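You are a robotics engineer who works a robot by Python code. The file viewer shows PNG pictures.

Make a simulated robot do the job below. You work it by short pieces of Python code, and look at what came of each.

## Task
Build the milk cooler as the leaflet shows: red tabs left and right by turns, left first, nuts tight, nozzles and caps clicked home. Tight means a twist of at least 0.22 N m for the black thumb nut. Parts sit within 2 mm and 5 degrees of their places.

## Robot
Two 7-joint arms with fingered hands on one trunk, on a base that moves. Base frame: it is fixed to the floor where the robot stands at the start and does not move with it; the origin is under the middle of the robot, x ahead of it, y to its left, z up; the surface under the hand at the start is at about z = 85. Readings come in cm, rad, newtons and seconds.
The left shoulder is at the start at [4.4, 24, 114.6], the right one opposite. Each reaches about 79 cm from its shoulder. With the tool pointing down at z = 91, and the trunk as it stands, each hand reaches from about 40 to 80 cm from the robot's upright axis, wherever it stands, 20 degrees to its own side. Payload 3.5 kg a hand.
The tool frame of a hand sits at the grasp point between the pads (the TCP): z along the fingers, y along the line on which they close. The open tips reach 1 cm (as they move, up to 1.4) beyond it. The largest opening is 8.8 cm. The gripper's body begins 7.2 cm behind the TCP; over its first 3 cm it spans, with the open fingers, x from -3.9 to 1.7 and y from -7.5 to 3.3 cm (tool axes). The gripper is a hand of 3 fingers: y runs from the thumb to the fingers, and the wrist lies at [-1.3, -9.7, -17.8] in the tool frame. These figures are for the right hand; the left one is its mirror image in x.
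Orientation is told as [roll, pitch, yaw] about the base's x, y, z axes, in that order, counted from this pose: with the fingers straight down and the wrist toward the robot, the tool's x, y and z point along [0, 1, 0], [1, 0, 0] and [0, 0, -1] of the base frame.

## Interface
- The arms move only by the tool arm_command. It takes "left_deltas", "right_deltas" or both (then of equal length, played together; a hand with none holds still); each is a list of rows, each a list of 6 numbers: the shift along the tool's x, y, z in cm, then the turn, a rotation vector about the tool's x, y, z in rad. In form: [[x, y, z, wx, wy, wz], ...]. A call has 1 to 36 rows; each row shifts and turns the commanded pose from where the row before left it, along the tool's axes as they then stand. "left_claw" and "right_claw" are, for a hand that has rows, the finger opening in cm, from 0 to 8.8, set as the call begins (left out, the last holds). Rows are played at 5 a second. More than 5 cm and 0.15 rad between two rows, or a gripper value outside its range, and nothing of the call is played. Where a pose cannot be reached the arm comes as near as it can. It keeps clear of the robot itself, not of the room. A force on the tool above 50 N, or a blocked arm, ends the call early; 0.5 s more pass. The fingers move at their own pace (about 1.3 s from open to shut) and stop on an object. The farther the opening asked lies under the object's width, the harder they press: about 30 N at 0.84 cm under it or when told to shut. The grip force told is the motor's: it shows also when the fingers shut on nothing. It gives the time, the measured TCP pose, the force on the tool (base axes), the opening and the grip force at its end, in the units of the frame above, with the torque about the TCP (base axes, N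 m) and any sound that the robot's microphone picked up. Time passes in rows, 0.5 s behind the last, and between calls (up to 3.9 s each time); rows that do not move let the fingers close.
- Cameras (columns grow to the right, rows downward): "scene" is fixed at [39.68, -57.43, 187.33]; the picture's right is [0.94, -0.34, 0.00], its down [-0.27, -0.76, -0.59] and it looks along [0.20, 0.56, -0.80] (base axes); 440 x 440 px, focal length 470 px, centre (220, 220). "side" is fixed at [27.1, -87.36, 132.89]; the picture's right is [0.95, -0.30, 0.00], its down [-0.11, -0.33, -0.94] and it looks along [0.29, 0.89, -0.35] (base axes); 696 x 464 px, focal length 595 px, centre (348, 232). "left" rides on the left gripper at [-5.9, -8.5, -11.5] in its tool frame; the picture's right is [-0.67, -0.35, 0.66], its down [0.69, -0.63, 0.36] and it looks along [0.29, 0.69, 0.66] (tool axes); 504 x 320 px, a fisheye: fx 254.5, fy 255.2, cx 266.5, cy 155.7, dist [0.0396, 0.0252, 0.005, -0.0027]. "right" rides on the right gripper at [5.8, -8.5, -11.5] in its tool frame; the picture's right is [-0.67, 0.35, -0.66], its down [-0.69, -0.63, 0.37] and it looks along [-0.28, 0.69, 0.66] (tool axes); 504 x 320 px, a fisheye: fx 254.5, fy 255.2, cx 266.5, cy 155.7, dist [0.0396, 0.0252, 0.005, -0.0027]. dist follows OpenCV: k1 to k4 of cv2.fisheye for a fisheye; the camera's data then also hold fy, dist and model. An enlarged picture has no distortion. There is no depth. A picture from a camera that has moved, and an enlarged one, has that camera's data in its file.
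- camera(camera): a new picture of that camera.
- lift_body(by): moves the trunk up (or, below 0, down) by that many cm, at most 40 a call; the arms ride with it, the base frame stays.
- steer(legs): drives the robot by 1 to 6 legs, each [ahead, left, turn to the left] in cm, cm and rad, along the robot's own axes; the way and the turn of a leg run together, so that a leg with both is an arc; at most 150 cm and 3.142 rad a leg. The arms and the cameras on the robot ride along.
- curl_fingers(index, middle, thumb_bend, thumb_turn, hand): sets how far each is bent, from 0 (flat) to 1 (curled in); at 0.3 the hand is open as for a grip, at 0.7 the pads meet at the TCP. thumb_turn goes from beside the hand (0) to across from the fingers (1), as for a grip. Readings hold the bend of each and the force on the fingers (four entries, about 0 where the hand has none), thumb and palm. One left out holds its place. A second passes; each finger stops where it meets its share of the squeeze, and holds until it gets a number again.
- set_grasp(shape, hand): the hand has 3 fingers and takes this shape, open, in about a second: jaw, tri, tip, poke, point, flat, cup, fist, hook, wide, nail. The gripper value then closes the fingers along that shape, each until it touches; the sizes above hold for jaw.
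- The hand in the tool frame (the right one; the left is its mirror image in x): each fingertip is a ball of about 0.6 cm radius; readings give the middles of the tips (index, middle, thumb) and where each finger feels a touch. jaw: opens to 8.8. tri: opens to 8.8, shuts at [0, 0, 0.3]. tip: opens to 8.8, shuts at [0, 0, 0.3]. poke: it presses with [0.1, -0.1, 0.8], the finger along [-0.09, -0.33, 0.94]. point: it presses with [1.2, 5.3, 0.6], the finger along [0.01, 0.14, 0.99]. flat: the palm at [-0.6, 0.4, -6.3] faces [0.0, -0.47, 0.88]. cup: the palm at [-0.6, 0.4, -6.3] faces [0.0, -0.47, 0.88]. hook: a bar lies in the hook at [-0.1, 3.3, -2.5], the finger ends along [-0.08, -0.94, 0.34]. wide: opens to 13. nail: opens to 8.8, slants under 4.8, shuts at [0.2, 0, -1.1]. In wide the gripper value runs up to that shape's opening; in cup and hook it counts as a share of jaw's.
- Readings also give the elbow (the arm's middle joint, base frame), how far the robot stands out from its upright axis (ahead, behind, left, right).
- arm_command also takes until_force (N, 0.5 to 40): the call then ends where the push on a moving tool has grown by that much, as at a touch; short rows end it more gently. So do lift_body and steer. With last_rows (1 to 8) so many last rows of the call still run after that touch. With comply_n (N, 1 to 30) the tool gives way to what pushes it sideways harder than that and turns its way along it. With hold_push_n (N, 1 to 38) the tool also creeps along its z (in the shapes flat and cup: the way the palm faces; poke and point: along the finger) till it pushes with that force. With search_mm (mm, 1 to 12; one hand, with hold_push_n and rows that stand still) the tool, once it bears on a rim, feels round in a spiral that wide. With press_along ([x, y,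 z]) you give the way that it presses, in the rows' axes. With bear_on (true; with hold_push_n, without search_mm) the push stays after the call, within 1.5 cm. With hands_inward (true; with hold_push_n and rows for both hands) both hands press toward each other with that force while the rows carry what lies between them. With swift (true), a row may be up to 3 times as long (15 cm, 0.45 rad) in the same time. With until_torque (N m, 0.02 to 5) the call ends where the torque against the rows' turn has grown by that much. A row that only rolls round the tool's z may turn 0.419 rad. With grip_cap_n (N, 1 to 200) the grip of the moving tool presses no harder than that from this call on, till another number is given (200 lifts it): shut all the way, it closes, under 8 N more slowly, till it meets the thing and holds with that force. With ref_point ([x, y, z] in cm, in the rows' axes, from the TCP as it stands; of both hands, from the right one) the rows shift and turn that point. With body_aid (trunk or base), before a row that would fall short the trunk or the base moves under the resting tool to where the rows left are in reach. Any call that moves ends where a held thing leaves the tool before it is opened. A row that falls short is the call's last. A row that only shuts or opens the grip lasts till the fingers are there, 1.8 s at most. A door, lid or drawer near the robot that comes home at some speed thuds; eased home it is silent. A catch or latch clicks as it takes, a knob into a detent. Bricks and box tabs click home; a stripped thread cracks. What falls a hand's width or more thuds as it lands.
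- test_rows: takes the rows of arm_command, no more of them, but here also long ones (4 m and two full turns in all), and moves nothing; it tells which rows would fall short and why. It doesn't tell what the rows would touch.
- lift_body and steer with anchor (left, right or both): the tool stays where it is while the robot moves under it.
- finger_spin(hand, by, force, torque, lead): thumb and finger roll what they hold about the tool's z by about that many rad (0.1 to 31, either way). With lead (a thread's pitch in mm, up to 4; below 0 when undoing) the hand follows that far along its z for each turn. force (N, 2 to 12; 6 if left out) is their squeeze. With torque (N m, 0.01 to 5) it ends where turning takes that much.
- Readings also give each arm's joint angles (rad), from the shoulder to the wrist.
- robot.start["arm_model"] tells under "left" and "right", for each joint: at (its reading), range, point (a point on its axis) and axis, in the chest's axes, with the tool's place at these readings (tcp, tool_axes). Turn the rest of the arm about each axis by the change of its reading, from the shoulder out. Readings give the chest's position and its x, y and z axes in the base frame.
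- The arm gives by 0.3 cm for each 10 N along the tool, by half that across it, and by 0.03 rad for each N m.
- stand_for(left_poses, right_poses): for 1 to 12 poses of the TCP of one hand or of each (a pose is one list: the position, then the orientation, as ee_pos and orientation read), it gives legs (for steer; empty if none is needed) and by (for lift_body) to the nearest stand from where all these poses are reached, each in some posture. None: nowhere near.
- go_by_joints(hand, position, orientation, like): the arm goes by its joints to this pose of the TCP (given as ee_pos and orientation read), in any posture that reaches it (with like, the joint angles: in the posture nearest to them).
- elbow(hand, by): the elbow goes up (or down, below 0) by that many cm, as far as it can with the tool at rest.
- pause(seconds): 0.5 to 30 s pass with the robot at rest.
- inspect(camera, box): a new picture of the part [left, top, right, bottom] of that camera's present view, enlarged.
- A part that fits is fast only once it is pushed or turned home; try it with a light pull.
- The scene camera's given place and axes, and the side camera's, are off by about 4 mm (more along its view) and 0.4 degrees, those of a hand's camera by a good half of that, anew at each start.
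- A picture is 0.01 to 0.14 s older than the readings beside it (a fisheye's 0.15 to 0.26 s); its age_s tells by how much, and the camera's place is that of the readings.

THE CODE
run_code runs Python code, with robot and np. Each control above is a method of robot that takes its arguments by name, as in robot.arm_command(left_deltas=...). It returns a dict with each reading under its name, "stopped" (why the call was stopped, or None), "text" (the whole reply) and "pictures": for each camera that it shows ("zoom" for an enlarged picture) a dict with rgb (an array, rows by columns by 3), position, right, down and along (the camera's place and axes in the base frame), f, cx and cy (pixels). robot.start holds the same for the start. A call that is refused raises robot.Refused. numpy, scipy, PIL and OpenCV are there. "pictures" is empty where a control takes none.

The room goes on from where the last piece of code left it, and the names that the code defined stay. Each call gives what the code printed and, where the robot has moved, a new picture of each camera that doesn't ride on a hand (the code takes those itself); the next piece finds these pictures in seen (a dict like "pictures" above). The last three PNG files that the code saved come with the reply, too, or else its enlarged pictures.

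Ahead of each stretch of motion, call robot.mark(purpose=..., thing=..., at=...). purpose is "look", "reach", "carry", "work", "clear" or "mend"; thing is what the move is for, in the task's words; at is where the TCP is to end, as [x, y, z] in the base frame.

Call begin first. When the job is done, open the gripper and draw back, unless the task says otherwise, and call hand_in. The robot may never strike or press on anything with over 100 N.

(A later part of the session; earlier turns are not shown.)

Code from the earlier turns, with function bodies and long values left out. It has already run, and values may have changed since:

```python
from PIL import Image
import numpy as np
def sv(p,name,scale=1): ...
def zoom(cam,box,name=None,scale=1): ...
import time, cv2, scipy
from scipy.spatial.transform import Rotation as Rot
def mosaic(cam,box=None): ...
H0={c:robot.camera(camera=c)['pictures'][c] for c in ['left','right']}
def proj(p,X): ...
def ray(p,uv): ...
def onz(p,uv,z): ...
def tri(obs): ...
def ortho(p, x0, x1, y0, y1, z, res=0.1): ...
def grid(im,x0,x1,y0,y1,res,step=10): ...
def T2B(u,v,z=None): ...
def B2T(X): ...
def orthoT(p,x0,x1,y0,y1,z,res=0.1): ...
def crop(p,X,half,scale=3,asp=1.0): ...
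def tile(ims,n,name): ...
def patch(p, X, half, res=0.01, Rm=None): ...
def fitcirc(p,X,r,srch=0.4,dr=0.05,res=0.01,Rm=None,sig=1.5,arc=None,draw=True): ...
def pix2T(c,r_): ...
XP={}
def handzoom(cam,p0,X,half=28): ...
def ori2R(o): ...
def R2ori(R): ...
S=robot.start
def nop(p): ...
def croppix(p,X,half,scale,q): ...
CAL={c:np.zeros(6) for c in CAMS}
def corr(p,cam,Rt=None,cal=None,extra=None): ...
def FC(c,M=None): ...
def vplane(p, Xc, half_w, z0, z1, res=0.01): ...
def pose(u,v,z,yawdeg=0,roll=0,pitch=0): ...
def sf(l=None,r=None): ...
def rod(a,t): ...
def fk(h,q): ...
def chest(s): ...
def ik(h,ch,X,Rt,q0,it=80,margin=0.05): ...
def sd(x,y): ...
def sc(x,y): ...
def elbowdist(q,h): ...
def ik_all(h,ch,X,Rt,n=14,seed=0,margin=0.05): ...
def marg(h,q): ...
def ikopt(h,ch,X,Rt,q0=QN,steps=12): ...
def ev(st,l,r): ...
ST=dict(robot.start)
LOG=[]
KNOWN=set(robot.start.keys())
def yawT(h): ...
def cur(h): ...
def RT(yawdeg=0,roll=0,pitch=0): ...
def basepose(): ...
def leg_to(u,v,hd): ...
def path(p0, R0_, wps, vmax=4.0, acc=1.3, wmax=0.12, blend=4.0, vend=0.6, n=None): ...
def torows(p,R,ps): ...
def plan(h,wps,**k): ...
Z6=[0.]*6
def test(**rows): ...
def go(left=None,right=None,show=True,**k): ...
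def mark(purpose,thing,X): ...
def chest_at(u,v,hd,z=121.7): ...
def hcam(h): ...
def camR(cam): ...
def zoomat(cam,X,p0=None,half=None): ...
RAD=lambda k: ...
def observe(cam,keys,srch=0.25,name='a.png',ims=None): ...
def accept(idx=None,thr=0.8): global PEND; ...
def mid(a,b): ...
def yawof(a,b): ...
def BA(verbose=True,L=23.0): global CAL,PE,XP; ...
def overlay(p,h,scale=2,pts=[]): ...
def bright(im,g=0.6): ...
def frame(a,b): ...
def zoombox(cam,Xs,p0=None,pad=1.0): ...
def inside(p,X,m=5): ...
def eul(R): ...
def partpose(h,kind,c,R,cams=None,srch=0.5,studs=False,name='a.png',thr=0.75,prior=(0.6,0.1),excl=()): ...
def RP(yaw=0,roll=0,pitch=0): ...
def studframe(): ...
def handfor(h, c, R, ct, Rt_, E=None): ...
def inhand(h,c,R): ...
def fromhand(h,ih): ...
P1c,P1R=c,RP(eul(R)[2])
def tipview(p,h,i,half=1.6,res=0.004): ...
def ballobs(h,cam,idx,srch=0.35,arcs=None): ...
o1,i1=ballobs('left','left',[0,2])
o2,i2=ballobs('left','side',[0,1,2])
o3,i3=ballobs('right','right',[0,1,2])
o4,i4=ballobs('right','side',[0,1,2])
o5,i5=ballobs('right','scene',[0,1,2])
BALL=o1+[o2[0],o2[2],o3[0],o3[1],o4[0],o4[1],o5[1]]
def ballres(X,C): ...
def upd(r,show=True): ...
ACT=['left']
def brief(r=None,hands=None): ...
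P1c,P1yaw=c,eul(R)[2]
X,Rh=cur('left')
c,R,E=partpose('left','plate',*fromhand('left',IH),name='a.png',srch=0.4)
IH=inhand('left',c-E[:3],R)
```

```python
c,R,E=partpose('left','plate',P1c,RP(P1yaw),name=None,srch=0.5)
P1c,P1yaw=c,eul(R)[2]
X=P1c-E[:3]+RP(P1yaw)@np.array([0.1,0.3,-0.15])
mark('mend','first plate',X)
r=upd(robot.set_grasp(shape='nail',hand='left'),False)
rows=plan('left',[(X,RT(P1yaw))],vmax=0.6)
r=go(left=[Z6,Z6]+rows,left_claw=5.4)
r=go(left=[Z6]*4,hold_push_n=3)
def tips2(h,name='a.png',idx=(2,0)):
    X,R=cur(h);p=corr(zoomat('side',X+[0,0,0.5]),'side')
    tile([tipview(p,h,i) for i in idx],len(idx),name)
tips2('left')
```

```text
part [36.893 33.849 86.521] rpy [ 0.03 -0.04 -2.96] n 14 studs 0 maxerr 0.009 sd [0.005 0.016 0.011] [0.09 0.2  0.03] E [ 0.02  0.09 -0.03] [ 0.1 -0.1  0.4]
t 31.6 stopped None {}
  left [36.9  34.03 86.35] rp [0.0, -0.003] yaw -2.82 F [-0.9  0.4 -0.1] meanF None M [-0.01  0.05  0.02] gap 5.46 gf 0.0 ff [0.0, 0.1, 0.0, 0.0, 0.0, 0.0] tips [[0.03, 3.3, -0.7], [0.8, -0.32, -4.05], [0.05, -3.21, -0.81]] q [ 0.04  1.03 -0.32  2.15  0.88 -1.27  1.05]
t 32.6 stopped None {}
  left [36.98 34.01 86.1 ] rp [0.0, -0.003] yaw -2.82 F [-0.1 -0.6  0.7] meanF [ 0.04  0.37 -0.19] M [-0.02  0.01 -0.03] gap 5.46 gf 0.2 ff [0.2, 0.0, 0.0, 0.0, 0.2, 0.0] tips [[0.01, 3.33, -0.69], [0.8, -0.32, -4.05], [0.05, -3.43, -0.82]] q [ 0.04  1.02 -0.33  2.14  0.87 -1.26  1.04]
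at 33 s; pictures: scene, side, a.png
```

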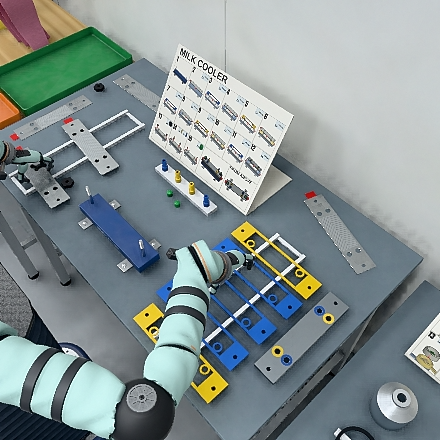

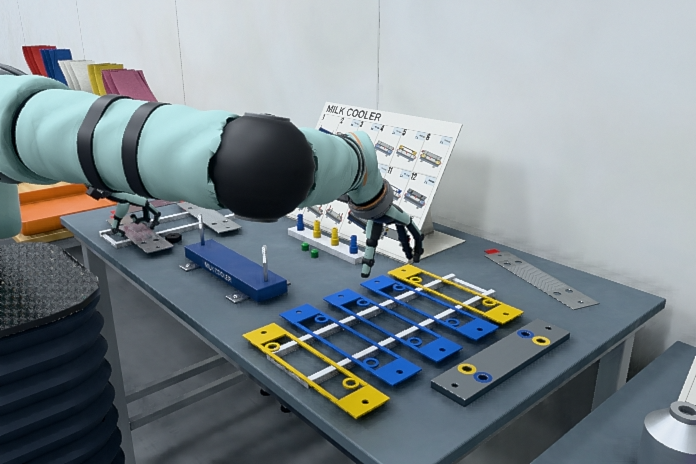

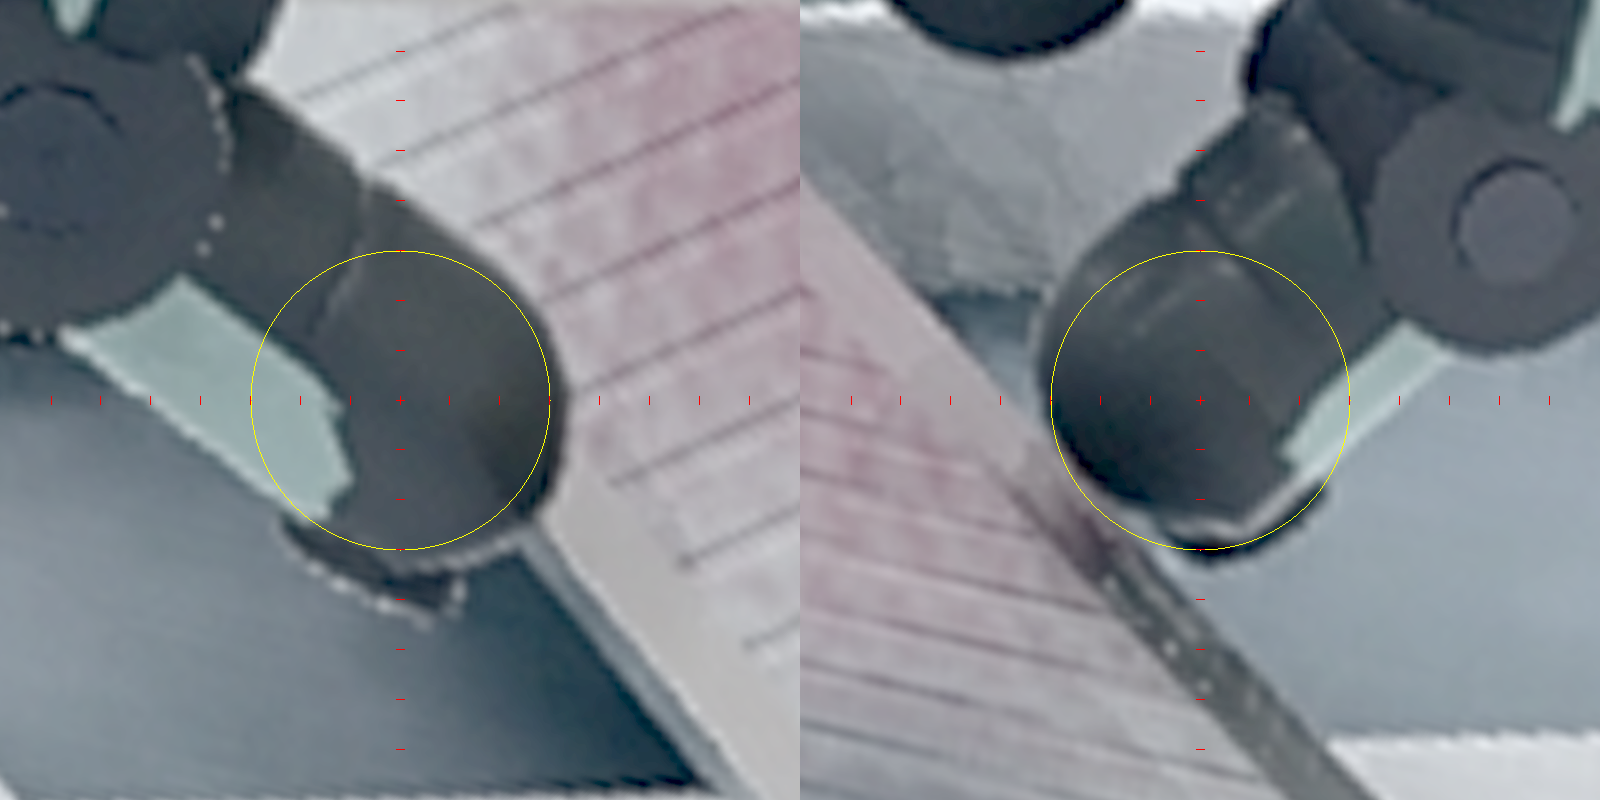

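```python
r=go(left=[[0,0,0.05,0,0,0]]*3+[Z6]*4,left_claw=0,grip_cap_n=6)
tips2('left')
c,R,E=partpose('left','plate',P1c,RP(P1yaw),name=None,srch=0.4);IH=inhand('left',c-E[:3],R);print(IH[0])
```

```text
t 34.4 stopped None {'left_touch': [[0.29, 2.96, -0.4], None, [-0.04, -2.76, -0.38]]}
  left [37.   34.01 86.09] rp [0.001, -0.002] yaw -2.64 F [1.8 0.6 3.8] meanF [1.41 0.75 3.81] M [0.   0.   0.03] gap 5.02 gf 5.8 ff [6.9, 0.0, 0.1, 0.0, 4.8, 0.0] tips [[0.0, 3.24, -0.97], [0.78, -0.17, -4.77], [-0.05, -3.04, -1.07]] q [ 0.04  1.02 -0.33  2.14  0.87 -1.26  1.04]
part [36.959 33.853 86.515] rpy [ 0.02  0.06 -2.43] n 11 studs 0 maxerr 0.006 sd [0.015 0.018 0.02 ] [0.14 0.25 0.1 ] E [-0.04 -0.04  0.09] [-0.3 -0.3 -0.7]
[-0.11591799  0.0063505  -0.33762621]
at 34 s; pictures: scene, side, a.png
```

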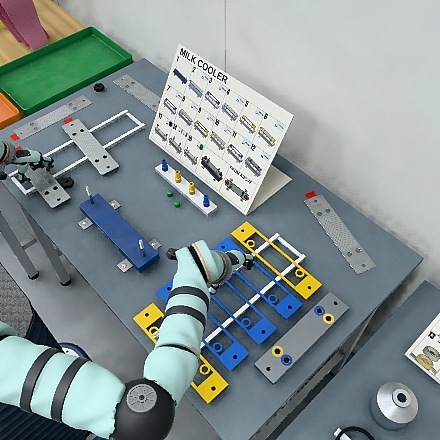

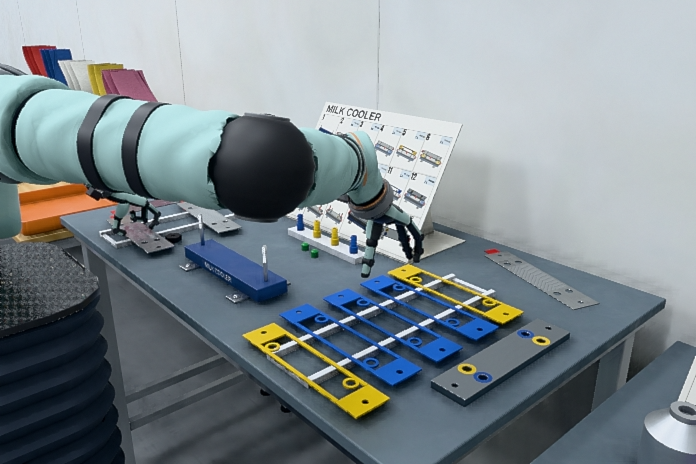

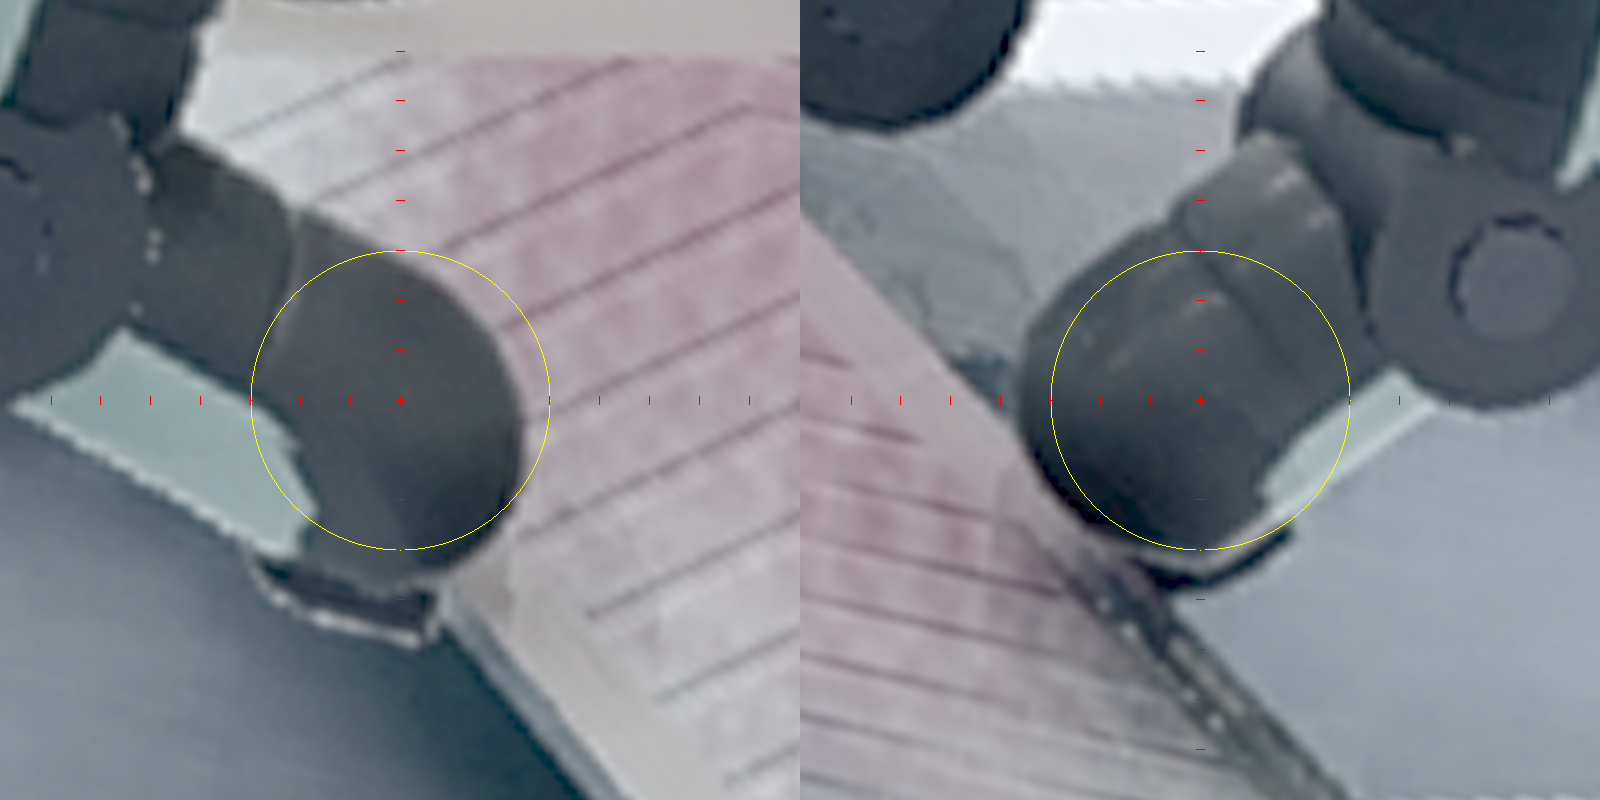

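```python
X,Rh=cur('left')
mark('carry','first plate',X+[0,0,1.0])
r=go(left=[[0,0,-0.2,0,0,0],[0,0,-0.4,0,0,0],[0,0,-0.5,0,0,0],Z6,Z6,Z6])
tips2('left')
if not r['stopped']:
    c,R,E=partpose('left','plate',*fromhand('left',IH),name='b.png',srch=0.6);IH=inhand('left',c-E[:3],R);print(IH[0])
```

```text
t 35.7 stopped None {'left_touch': [[0.37, 2.94, -0.32], None, [0.39, -2.9, -0.22]]}
  left [36.76 34.03 86.96] rp [0.001, -0.002] yaw -2.82 F [-0.6 -0.5 -1.3] meanF [ 0.14  0.   -2.33] M [-0.03  0.03  0.02] gap 5.07 gf 6.4 ff [4.4, 0.0, 0.1, 0.0, 4.5, 0.0] tips [[-0.02, 3.1, -0.91], [0.81, -0.24, -4.89], [-0.01, -3.2, -0.85]] q [ 0.04  1.04 -0.31  2.16  0.9  -1.28  1.06]
part [36.756 33.86  87.389] rpy [ 0.16 -0.41 -2.82] n 11 studs 0 maxerr 0.006 sd [0.015 0.018 0.02 ] [0.14 0.25 0.1 ] E [-0.13 -0.06  0.02] [-0.   0.4 -0.7]
[-0.10794327  0.13465388 -0.41089932]
at 36 s; pictures: scene, side, a.png, b.png
```

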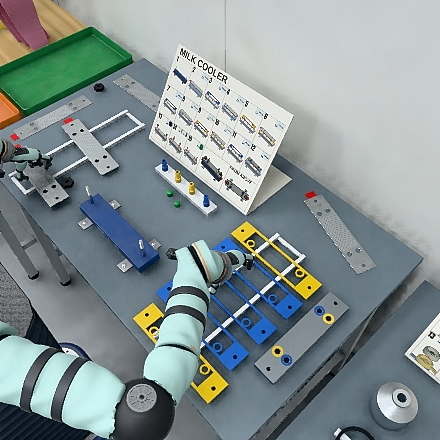

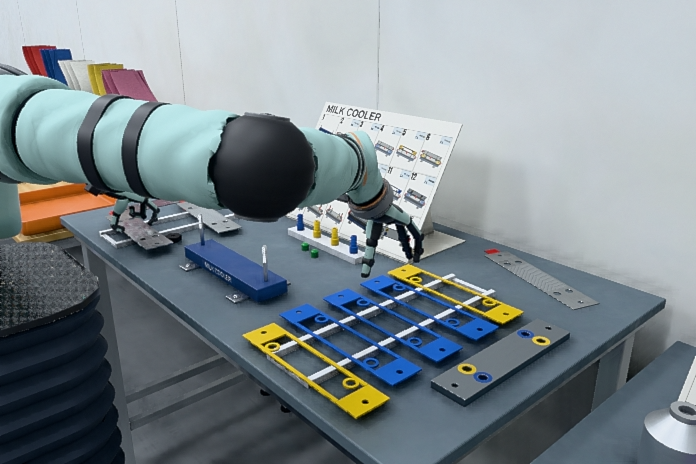

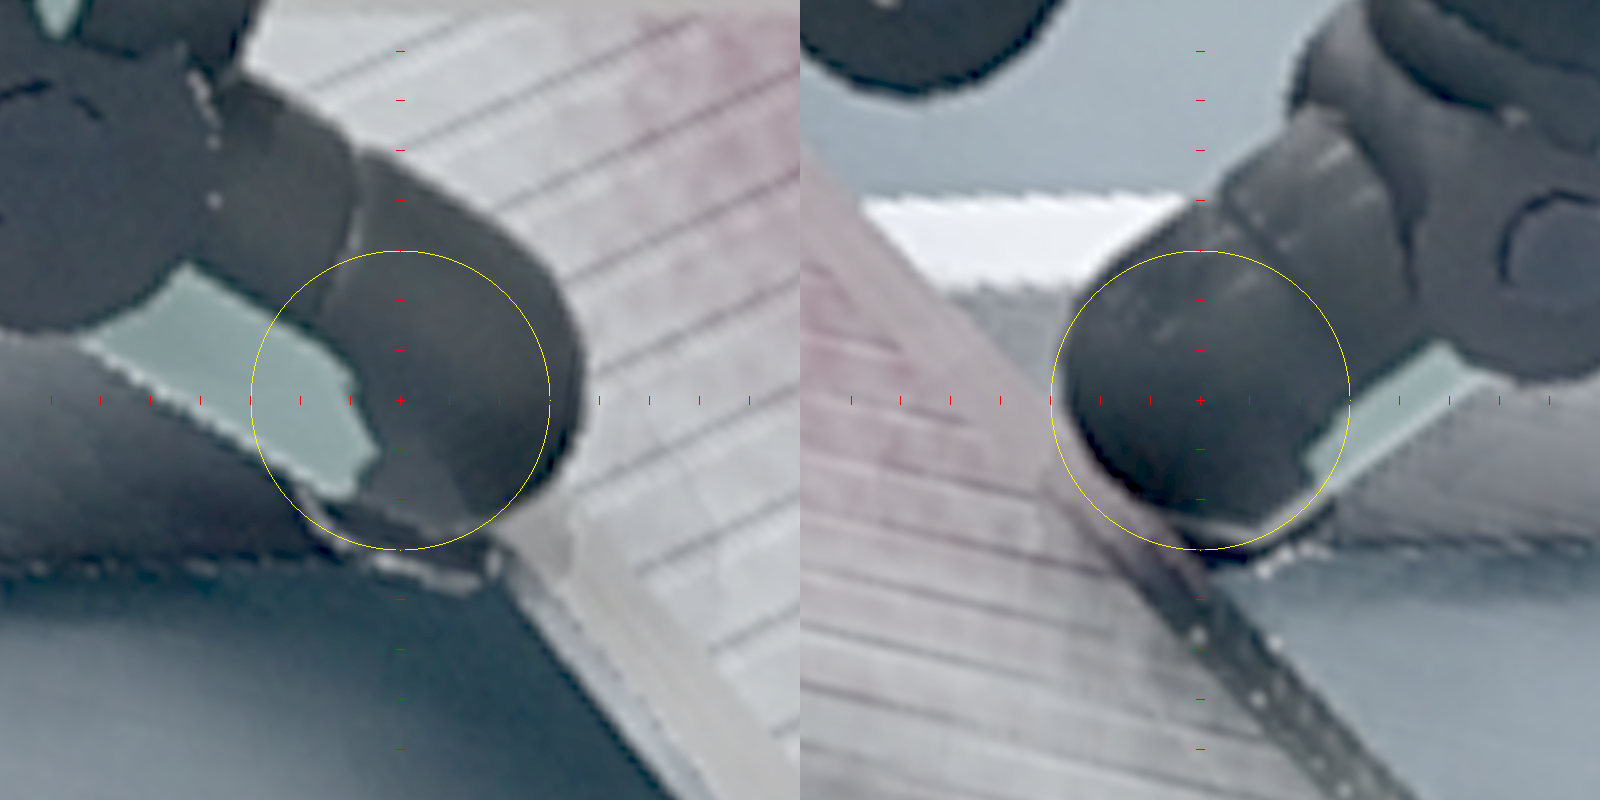

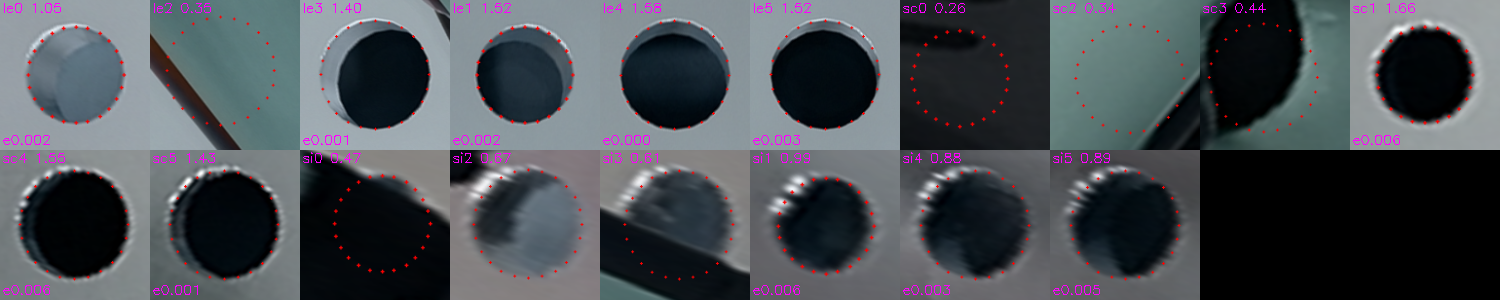

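```python
r=go(left=[Z6]*5,grip_cap_n=10)
tips2('left')
if not r['stopped']:
    c,R,E=partpose('left','plate',c,R,name=None,srch=0.4);IH=inhand('left',c-E[:3],R);print(IH[0])
```

```text
t 36.8 stopped None {'left_touch': [[0.46, 2.9, -0.27], None, [0.2, -2.84, -0.21]]}
  left [36.76 34.03 86.96] rp [0.001, -0.002] yaw -2.82 F [-0.5  0.  -2. ] meanF [ 0.14  0.06 -2.49] M [ 0.   -0.02  0.  ] gap 5.07 gf 10.2 ff [7.9, 0.1, 0.0, 0.1, 8.0, 0.0] tips [[-0.02, 3.1, -0.91], [0.81, -0.24, -4.89], [-0.1, -3.21, -0.91]] q [ 0.04  1.04 -0.31  2.16  0.9  -1.28  1.06]
part [36.729 33.842 87.344] rpy [ 0.59 -0.85 -1.85] n 11 studs 0 maxerr 0.009 sd [0.015 0.018 0.02 ] [0.14 0.25 0.1 ] E [-0.12 -0.04 -0.  ] [-0.1  0.4 -0.9]
[-0.14314857  0.0935013  -0.38818435]
at 37 s; pictures: scene, side, a.png
```

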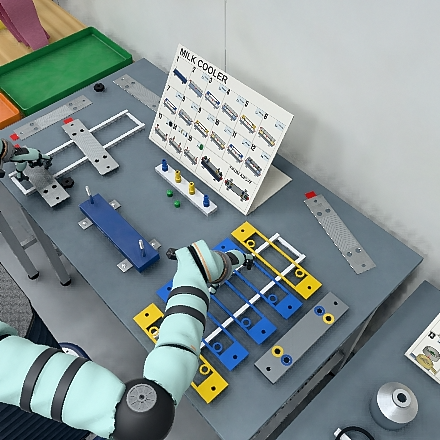

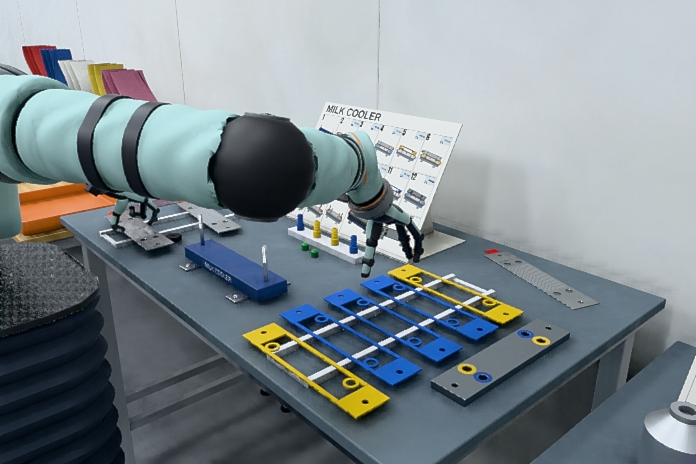

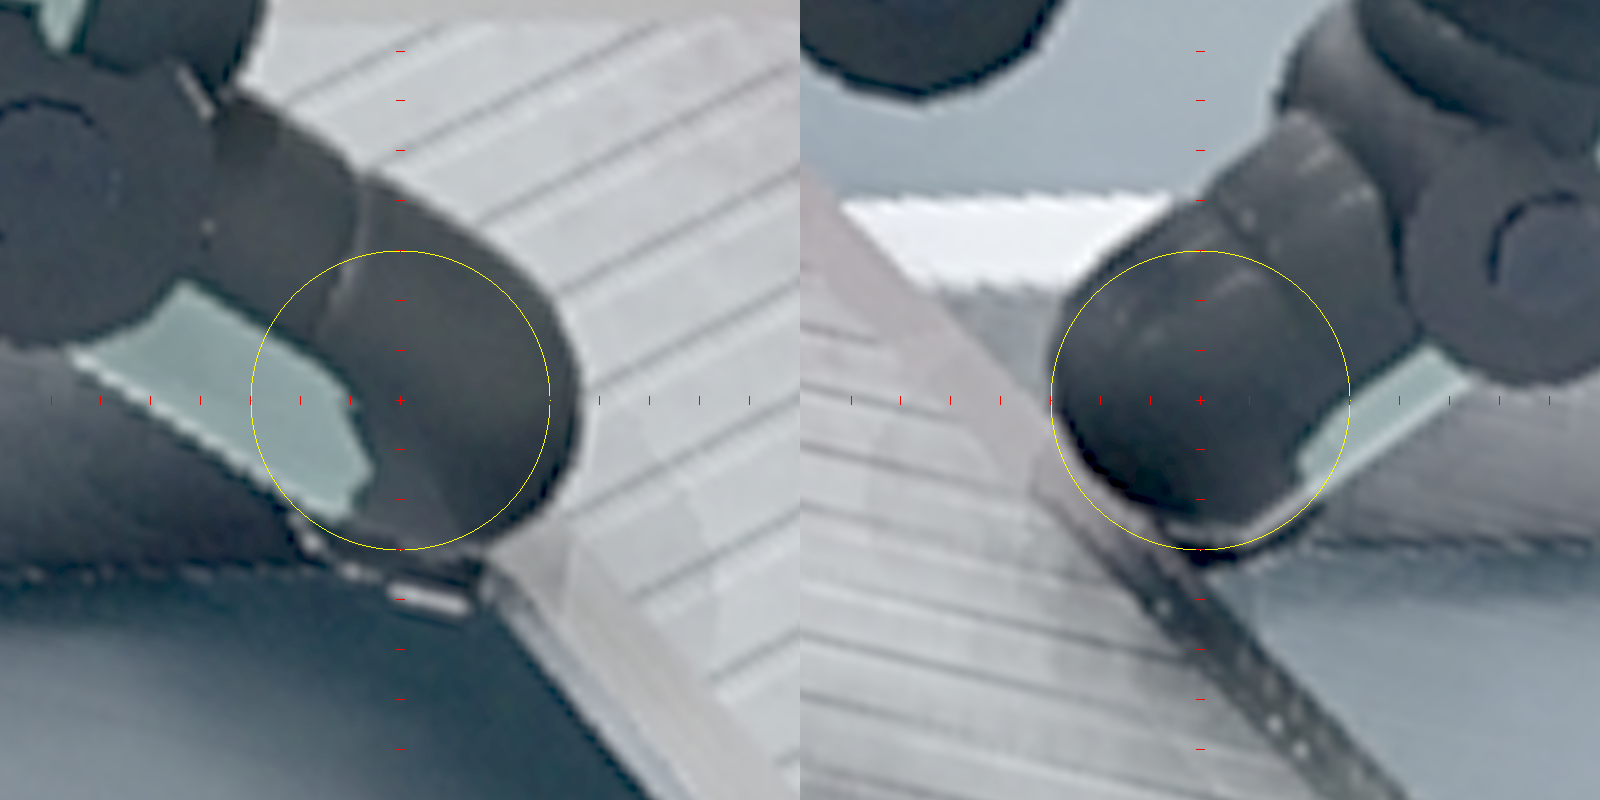

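```python
cs,Rs=studframe();Rs=RP(eul(Rs)[2])
IH=inhand('left',c,R)
Xt,Rt_=handfor('left',c,R,cs+[0,0,0.85],Rs)
X,Rh=cur('left')
wps=[(X+[0,0,3],Rh,2),(X+T2B(3,-4,9.8),Rt_,5),(Xt+[0,0,1.2],Rt_,2),(Xt,Rt_)]
rows=plan('left',wps,vmax=2.8,acc=0.6);print(len(rows))
mark('carry','first plate',Xt)
if test(left=rows): r=go(left=rows)
print(B2T(Xt))
if not r['stopped']:
    c,R,E=partpose('left','plate',*fromhand('left',IH),studs=True)
    print('err',B2T(c-cs).round(3),eul(Rs))
```

```text
19
test: every row is in reach
t 38.3 stopped stopped in row 6 (left hand): the held thing left the tool; the commanded pose is now the measured one {}
  left [37.74 32.91 92.04] rp [0.002, 0.005] yaw -2.30 F [ 0.1 -0.7  0. ] meanF None M [ 0.    0.03 -0.01] gap 2.47 gf 9.6 ff [0.0, 0.0, 0.0, 0.0, 0.1, 0.1] tips [[-0.3, 1.45, -1.27], [0.81, -0.24, -4.89], [-0.24, -1.46, -1.34]] q [ 0.15  1.1  -0.29  2.24  1.06 -1.45  1.18]
[42.13841722  2.28478421 95.29156957]
at 38 s; pictures: scene, side
```

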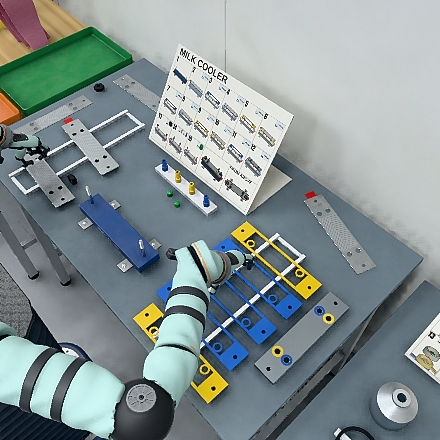

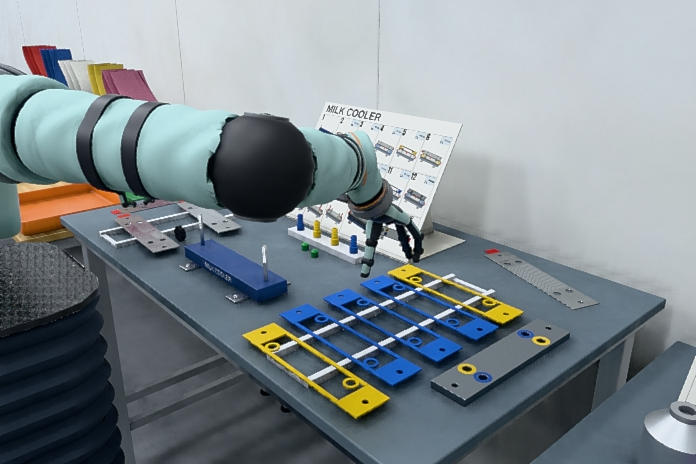

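```python
print(LOG[-1]['text'][-400:])
Mx={'scene':mosaic('scene',[0,90,150,240])}
Image.fromarray(grid(orthoT(FC('scene',Mx),25,60,10,62,86.5,0.04),25,60,10,62,0.04,5)).save('a.png')
sv(zoom('side',[95,195,215,275]),'b.png',2)
sv(hcam('left'),'c.png',2)
```

```text
turn about the tool's z of: [5.061, -0.873]
trunk travel left (down, up): [-29.3, 16.1]
robot x, y, heading: [-2.92, 0.69, 0.42]
stands out: [58.5, 26.1, 58.1, 57.3]
chest position: [-3.51, 0.56, 121.72]
chest axes: [[0.9107, 0.4068, -0.0717], [-0.4079, 0.913, -0.0004], [0.0653, 0.0296, 0.9974]]
stopped in row 6 (left hand): the held thing left the tool; the commanded pose is now the measured one
at 39 s; pictures: a.png, b.png, c.png
```

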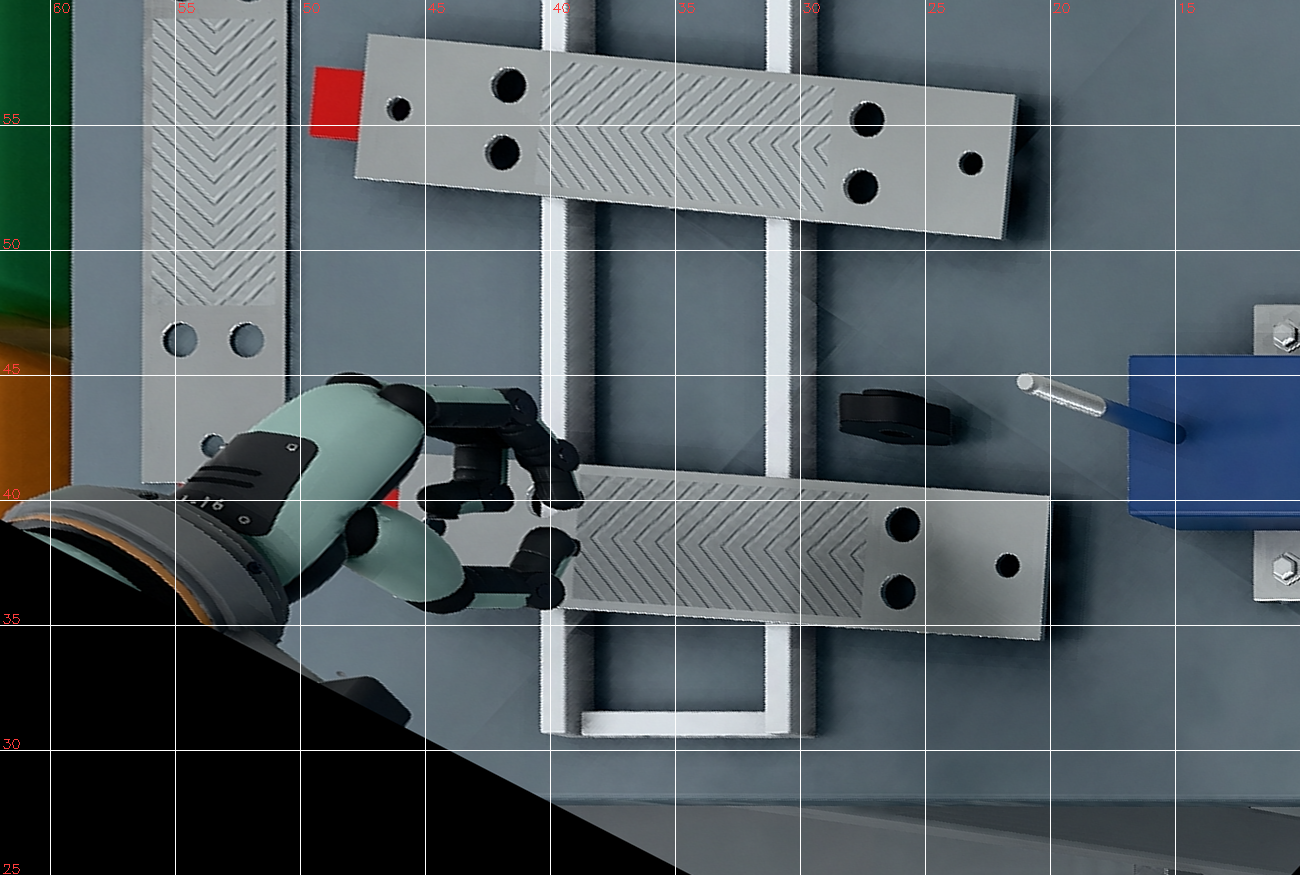

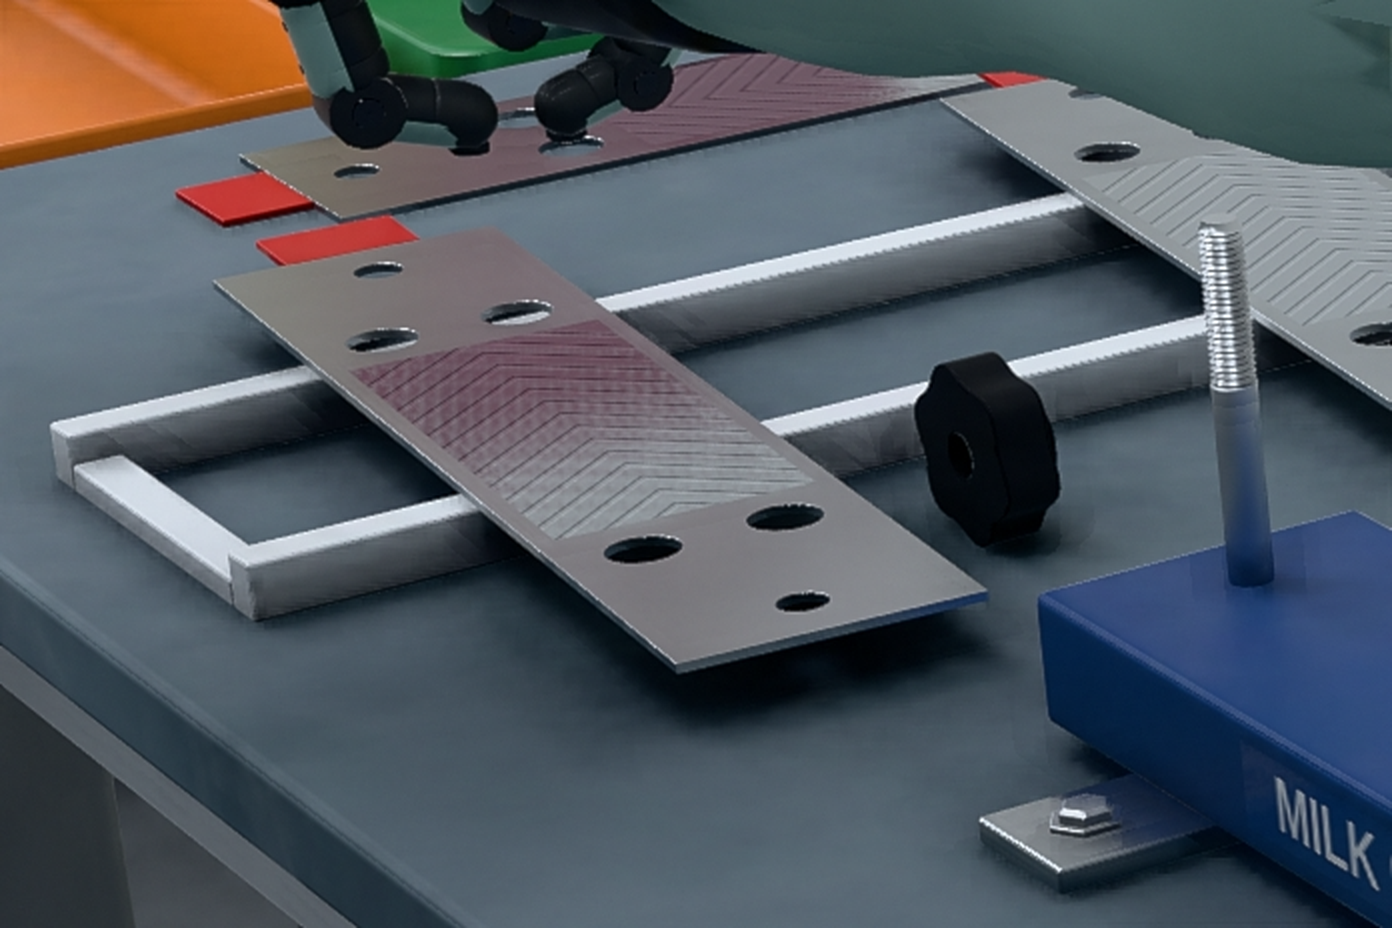

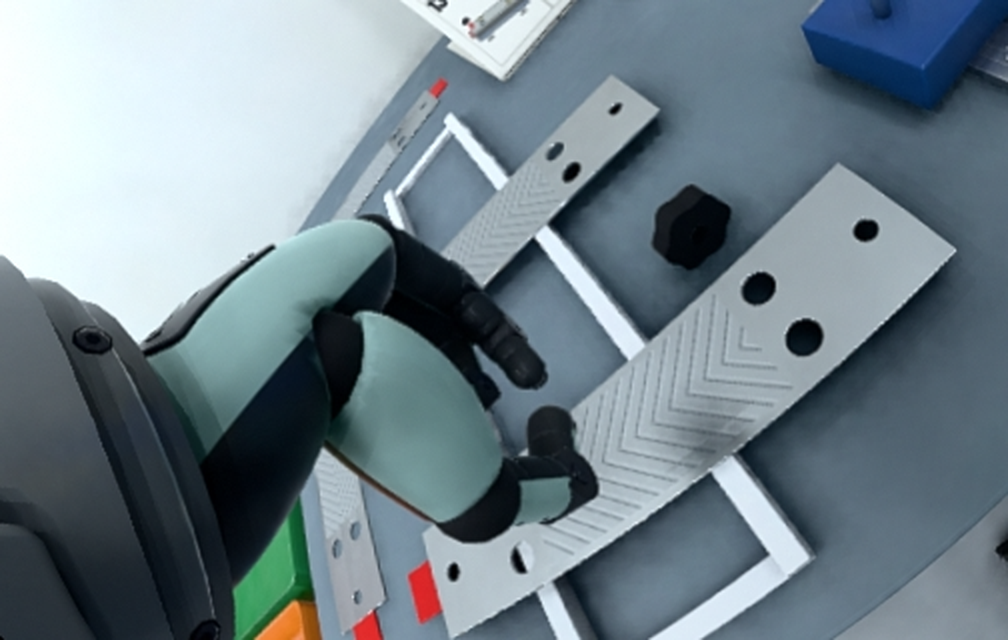

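```python
c,R,E=partpose('left','plate',T2B(38.05,33.2,86.52),RP(-3.2),name=None,srch=0.5)
P1c,P1yaw=c,eul(R)[2]
X=P1c-E[:3]+RP(P1yaw)@np.array([0.0,0.2,0.05])
mark('mend','first plate',X)
r=upd(robot.set_grasp(shape='jaw',hand='left'),False)
r=go(left=plan('left',[(X+[0,0,2],RT(P1yaw),1.5),(X,RT(P1yaw))],vmax=1.5),left_claw=6.7);print(B2T(X))
c,R,E=partpose('left','plate',P1c,RP(P1yaw),name=None,srch=0.3);IH=inhand('left',c-E[:3],R);print(IH[0])
tips2('left',idx=(2,0,1))
```

```text
part [38.132 33.14  86.513] rpy [-0.02 -0.07 -3.82] n 12 studs 0 maxerr 0.119 sd [0.006 0.018 0.011] [0.11 0.27 0.04] E [-0.01  0.04 -0.04] [-1.4 -0.1 -0.4]
t 41.7 stopped None {}
  left [38.32 33.44 86.73] rp [0.002, 0.0] yaw -3.96 F [-0.1 -0.3  0.6] meanF None M [ 0.02 -0.03  0.03] gap 6.67 gf 0.0 ff [0.0, 0.1, 0.0, 0.0, 0.0, 0.1] tips [[-0.48, 3.84, 0.29], [0.89, 3.92, 0.3], [0.01, -4.0, 0.27]] q [ 0.1   1.02 -0.35  2.11  0.91 -1.28  1.03]
[38.15742263 33.29947524 86.60102784]
part [38.13  33.143 86.518] rpy [ 0.04  0.02 -3.81] n 11 studs 0 maxerr 0.007 sd [0.015 0.018 0.021] [0.14 0.25 0.1 ] E [-0.05  0.12  0.17] [ 0.4  0.  -0.3]
[-0.43260675 -0.1152813   0.38320927]
at 42 s; pictures: scene, side
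```

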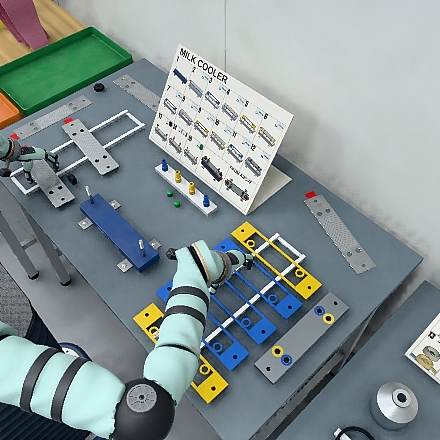

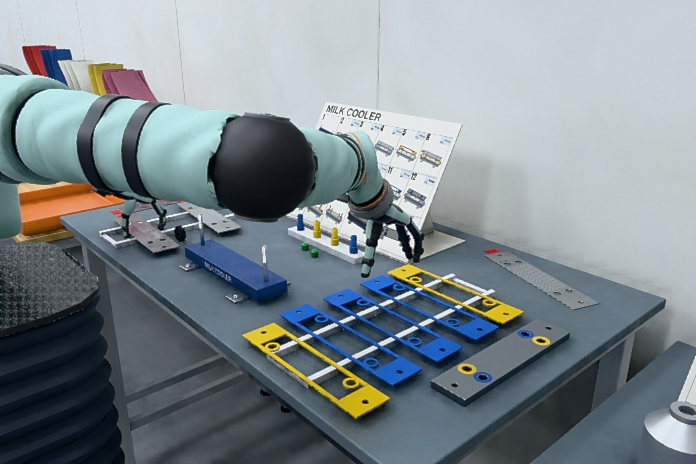

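```python
d=IH[0]-np.array([-0.22,-0.03,0.07]);print(d)
r=go(left=[[*map(float,d),0,0,0]],show=False)
c,R,E=partpose('left','plate',P1c,RP(P1yaw),name=None,srch=0.2);IH=inhand('left',c-E[:3],R);print(IH[0])
if abs(IH[0][2]-0.07)<0.09:
    r=go(left=[Z6,Z6],left_claw=0,grip_cap_n=16)
    c,R,E=partpose('left','plate',P1c,RP(P1yaw),name=None,srch=0.4);IH=inhand('left',c-E[:3],R);print(IH[0])
X,Rh=cur('left');p=corr(zoomat('side',X+[0,0,0.5]),'side')
tile([tipview(p,'left',i,2.2,0.007) for i in (2,0)],2,'a.png')
```

```text
[-0.21260675 -0.0852813   0.31320927]
part [38.133 33.14  86.523] rpy [ 0.06  0.04 -3.84] n 11 studs 0 maxerr 0.006 sd [0.015 0.018 0.021] [0.14 0.25 0.1 ] E [-0.01  0.19  0.09] [0.5 0.  0.3]
[-0.18176814 -0.02105615 -0.21546938]
at 42 s; pictures: scene, side, a.png
```

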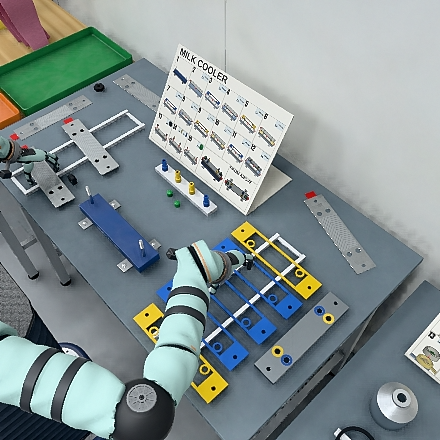

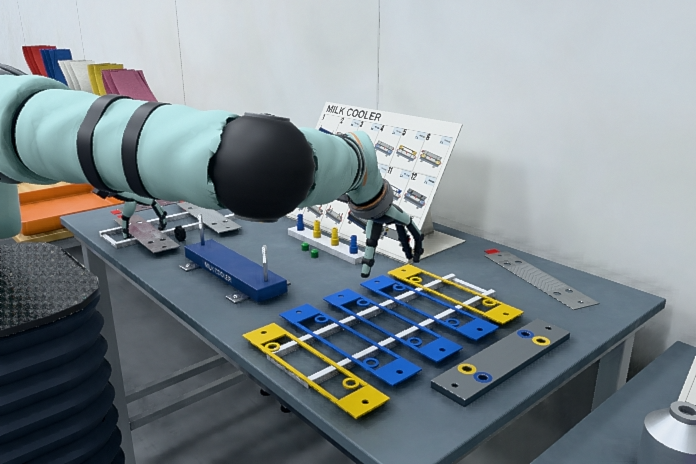

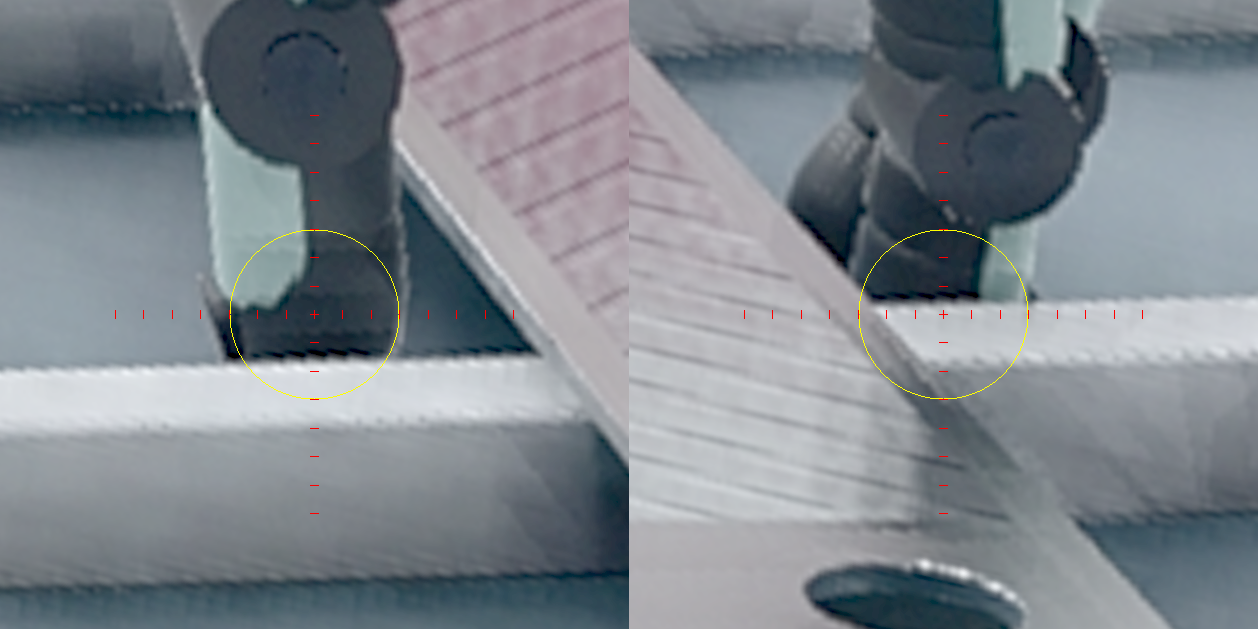

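```python
MOUNT={}
for h in('left','right'):
    p=H0[h];X=np.array(S[h+'_ee_pos']);R=ori2R(S[h+'_orientation'])
    MOUNT[h]=(R.T@(p['position']-X),R.T@np.stack([p['right'],p['down'],p['along']],1))
print(MOUNT)
def hcam(h):
    p=robot.camera(camera=h)['pictures'][h]
    R=Rot.from_matrix(np.stack([p['right'],p['down'],p['along']],1)@MOUNT[h][1].T).as_matrix();X=p['position']-R@MOUNT[h][0]
    d=X-np.array(ST[h+'_ee_pos'])
    if np.linalg.norm(d)>0.06: print('   (%s pose moved on by'%h,B2T(d).round(2),')')
    ST[h+'_ee_pos']=X.tolist();ST[h+'_orientation']=[round(float(a),4) for a in R2ori(R)]
    return p
brief()
c,R,E=partpose('left','plate',P1c,RP(P1yaw),name=None,srch=0.3);IH=inhand('left',c-E[:3],R);print(IH[0])
brief()
print([(l['time_s']) for l in LOG[-8:]])
print(robot.camera(camera='left').keys())
Image.fromarray(np.zeros((8,8,3),np.uint8)).save('a.png')
```

```text
{'left': (array([ -5.96985346,  -8.61682842, -11.28670535]), array([[-0.66958641,  0.685171  ,  0.28661125],
       [-0.34841363, -0.63063623,  0.69336956],
       [ 0.6558924 ,  0.36439993,  0.6610218 ]])), 'right': (array([  5.62      ,  -8.48437192, -11.44459842]), array([[-0.669     , -0.6863    , -0.2854    ],
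       [ 0.34773103, -0.62840397,  0.69588017],
       [-0.65684615,  0.36628686,  0.65901533]]))}
t 42.3 stopped None {}
  left [38.18 33.13 86.22] rp [0.003, 0.0] yaw -3.96 F [-0.4  0.1  0. ] meanF None M [-0.   -0.01 -0.01] gap 6.67 gf 0.0 ff [0.1, 0.0, 0.1, 0.0, 0.0, 0.1] tips [[-0.48, 3.84, 0.29], [0.89, 3.92, 0.3], [0.01, -4.0, 0.27]] q [ 0.1   1.01 -0.36  2.11  0.89 -1.28  1.04]
   (left pose moved on by [0.02 0.09 0.11] )
part [38.133 33.141 86.521] rpy [ 0.05  0.05 -3.84] n 11 studs 0 maxerr 0.005 sd [0.015 0.018 0.021] [0.14 0.25 0.1 ] E [-0.01  0.19  0.08] [0.5 0.  0.4]
[-0.26973552 -0.03376531 -0.10261844]
t 42.3 stopped None {}
  left [38.2  33.22 86.33] rp [-0.0003, 0.0009] yaw -4.00 F [-0.4  0.1  0. ] meanF None M [-0.   -0.01 -0.01] gap 6.67 gf 0.0 ff [0.1, 0.0, 0.1, 0.0, 0.0, 0.1] tips [[-0.48, 3.84, 0.29], [0.89, 3.92, 0.3], [0.01, -4.0, 0.27]] q [ 0.1   1.01 -0.36  2.11  0.89 -1.28  1.04]
[32.6, 34.4, 35.7, 36.8, 38.3, 40.0, 41.7, 42.3]
dict_keys(['stopped', 'text', 'taken', 'pictures'])
at 42 s; pictures: a.png
```

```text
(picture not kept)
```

```python
def orth(M): 
    U,_,V=np.linalg.svd(M);return U@V
Ml=orth((MOUNT['left'][1]+np.diag([-1,1,1])@MOUNT['right'][1]@np.diag([-1,1,1]))/2)
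MOUNT={'left':(np.array([-5.87,-8.5,-11.48]),Ml),'right':(np.array([5.83,-8.5,-11.48]),np.diag([-1,1,1])@Ml@np.diag([-1,1,1]))}
print(Ml.round(3))
def toolof(h,p):
    R=orth(np.stack([p['right'],p['down'],p['along']],1)@MOUNT[h][1].T);return p['position']-R@MOUNT[h][0],R
TC={}
def hcam(h):
    p=robot.camera(camera=h)['pictures'][h];TC[h]=toolof(h,p);return p
def cur(h):
    return np.array(ST[h+'_ee_pos'],float),ori2R(ST[h+'_orientation'])
def camR(cam): return TC[cam][1] if cam in('left','right') else np.eye(3)
L22=[l for l in LOG if l['time_s']==22.1][0]
for o,h in zip(BALL,['left']*4+['right']*5):
    X=np.array(L22[h+'_ee_pos']);R=ori2R(L22[h+'_orientation'])
    pos=BALL[0]['pos'] if h=='left' else BALL[4]['pos'];Xc=pos-R@MOUNT[h][0]
    if 'P0' not in o:o['P0']=o['P'].copy()
    o['P']=o['P0']+(Xc-X)*(1 if o['cam']==h else 0.5)
    print(h,o['cam'],B2T(Xc-X).round(2))
def ballobs(h,cam,idx,srch=0.3):
    p0=hcam(h);X,R=TC[h];ims=[];out=[]
    if cam!=h: X=(X+cur(h)[0])/2;p0=None
    for i in idx:
        t=np.array(ST[h+'_fingertips'][i]);P=X+R@t
        p=zoomat(cam,P,p0,half=30 if p0 else None);q=corr(p,cam,camR(cam))
        d=P-q['position'];d/=np.linalg.norm(d)
        a=R[:,2]*0.6+R[:,1]*(0.8 if i==2 else -0.8)*(1 if ST[h+'_shape']=='nail' else 0.25);a=a-d*(a@d);a/=np.linalg.norm(a)
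        Rm=np.stack([-a,np.cross(-d,-a),-d],1)
        Xc,r_,im,s=fitcirc(q,P,0.66 if i==2 else 0.57,srch=srch,dr=0.0,res=0.01,Rm=Rm,arc=(-0.15,np.pi+0.15))
        im=bright(im,0.6).copy();cv2.putText(im,'%s %s%d s%.2f'%(cam[:2],h[0],i,s),(2,12),0,0.45,(255,0,255),1);ims.append(im)
        print(cam,h,i,'off(tool)',(R.T@(Xc-P)).round(2),round(s,2))
        out.append(dict(cam=cam,P=P,pos=p['position'],d=ray(p,proj(q,Xc)),Rt=camR(cam),sig=0.04 if cam==h else 0.09))
    return out,ims
o1,i1=ballobs('left','left',[0,1,2]);o3,i3=ballobs('right','right',[0,1,2])
tile(i1+i3,6,'a.png')
```

```text
[[-0.669  0.686  0.286]
 [-0.348 -0.63   0.695]
 [ 0.656  0.365  0.66 ]]
left left [-0.09  0.11 -0.13]
left left [-0.09  0.11 -0.13]
left side [-0.09  0.11 -0.13]
left side [-0.09  0.11 -0.13]
right right [-0.18 -0.04  0.  ]
right right [-0.18 -0.04  0.  ]
right side [-0.18 -0.04  0.  ]
right side [-0.18 -0.04  0.  ]
right scene [-0.18 -0.04  0.  ]
left left 0 off(tool) [-0.09  0.1  -0.06] 0.67
left left 1 off(tool) [ 0.01  0.23 -0.24] 0.85
left left 2 off(tool) [ 0.2   0.06 -0.12] 0.73
right right 0 off(tool) [ 0.11  0.07 -0.03] 1.17
right right 1 off(tool) [ 0.03  0.09 -0.08] 1.03
right right 2 off(tool) [ 0.02  0.04 -0.  ] 0.95
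at 42 s; pictures: a.png
```

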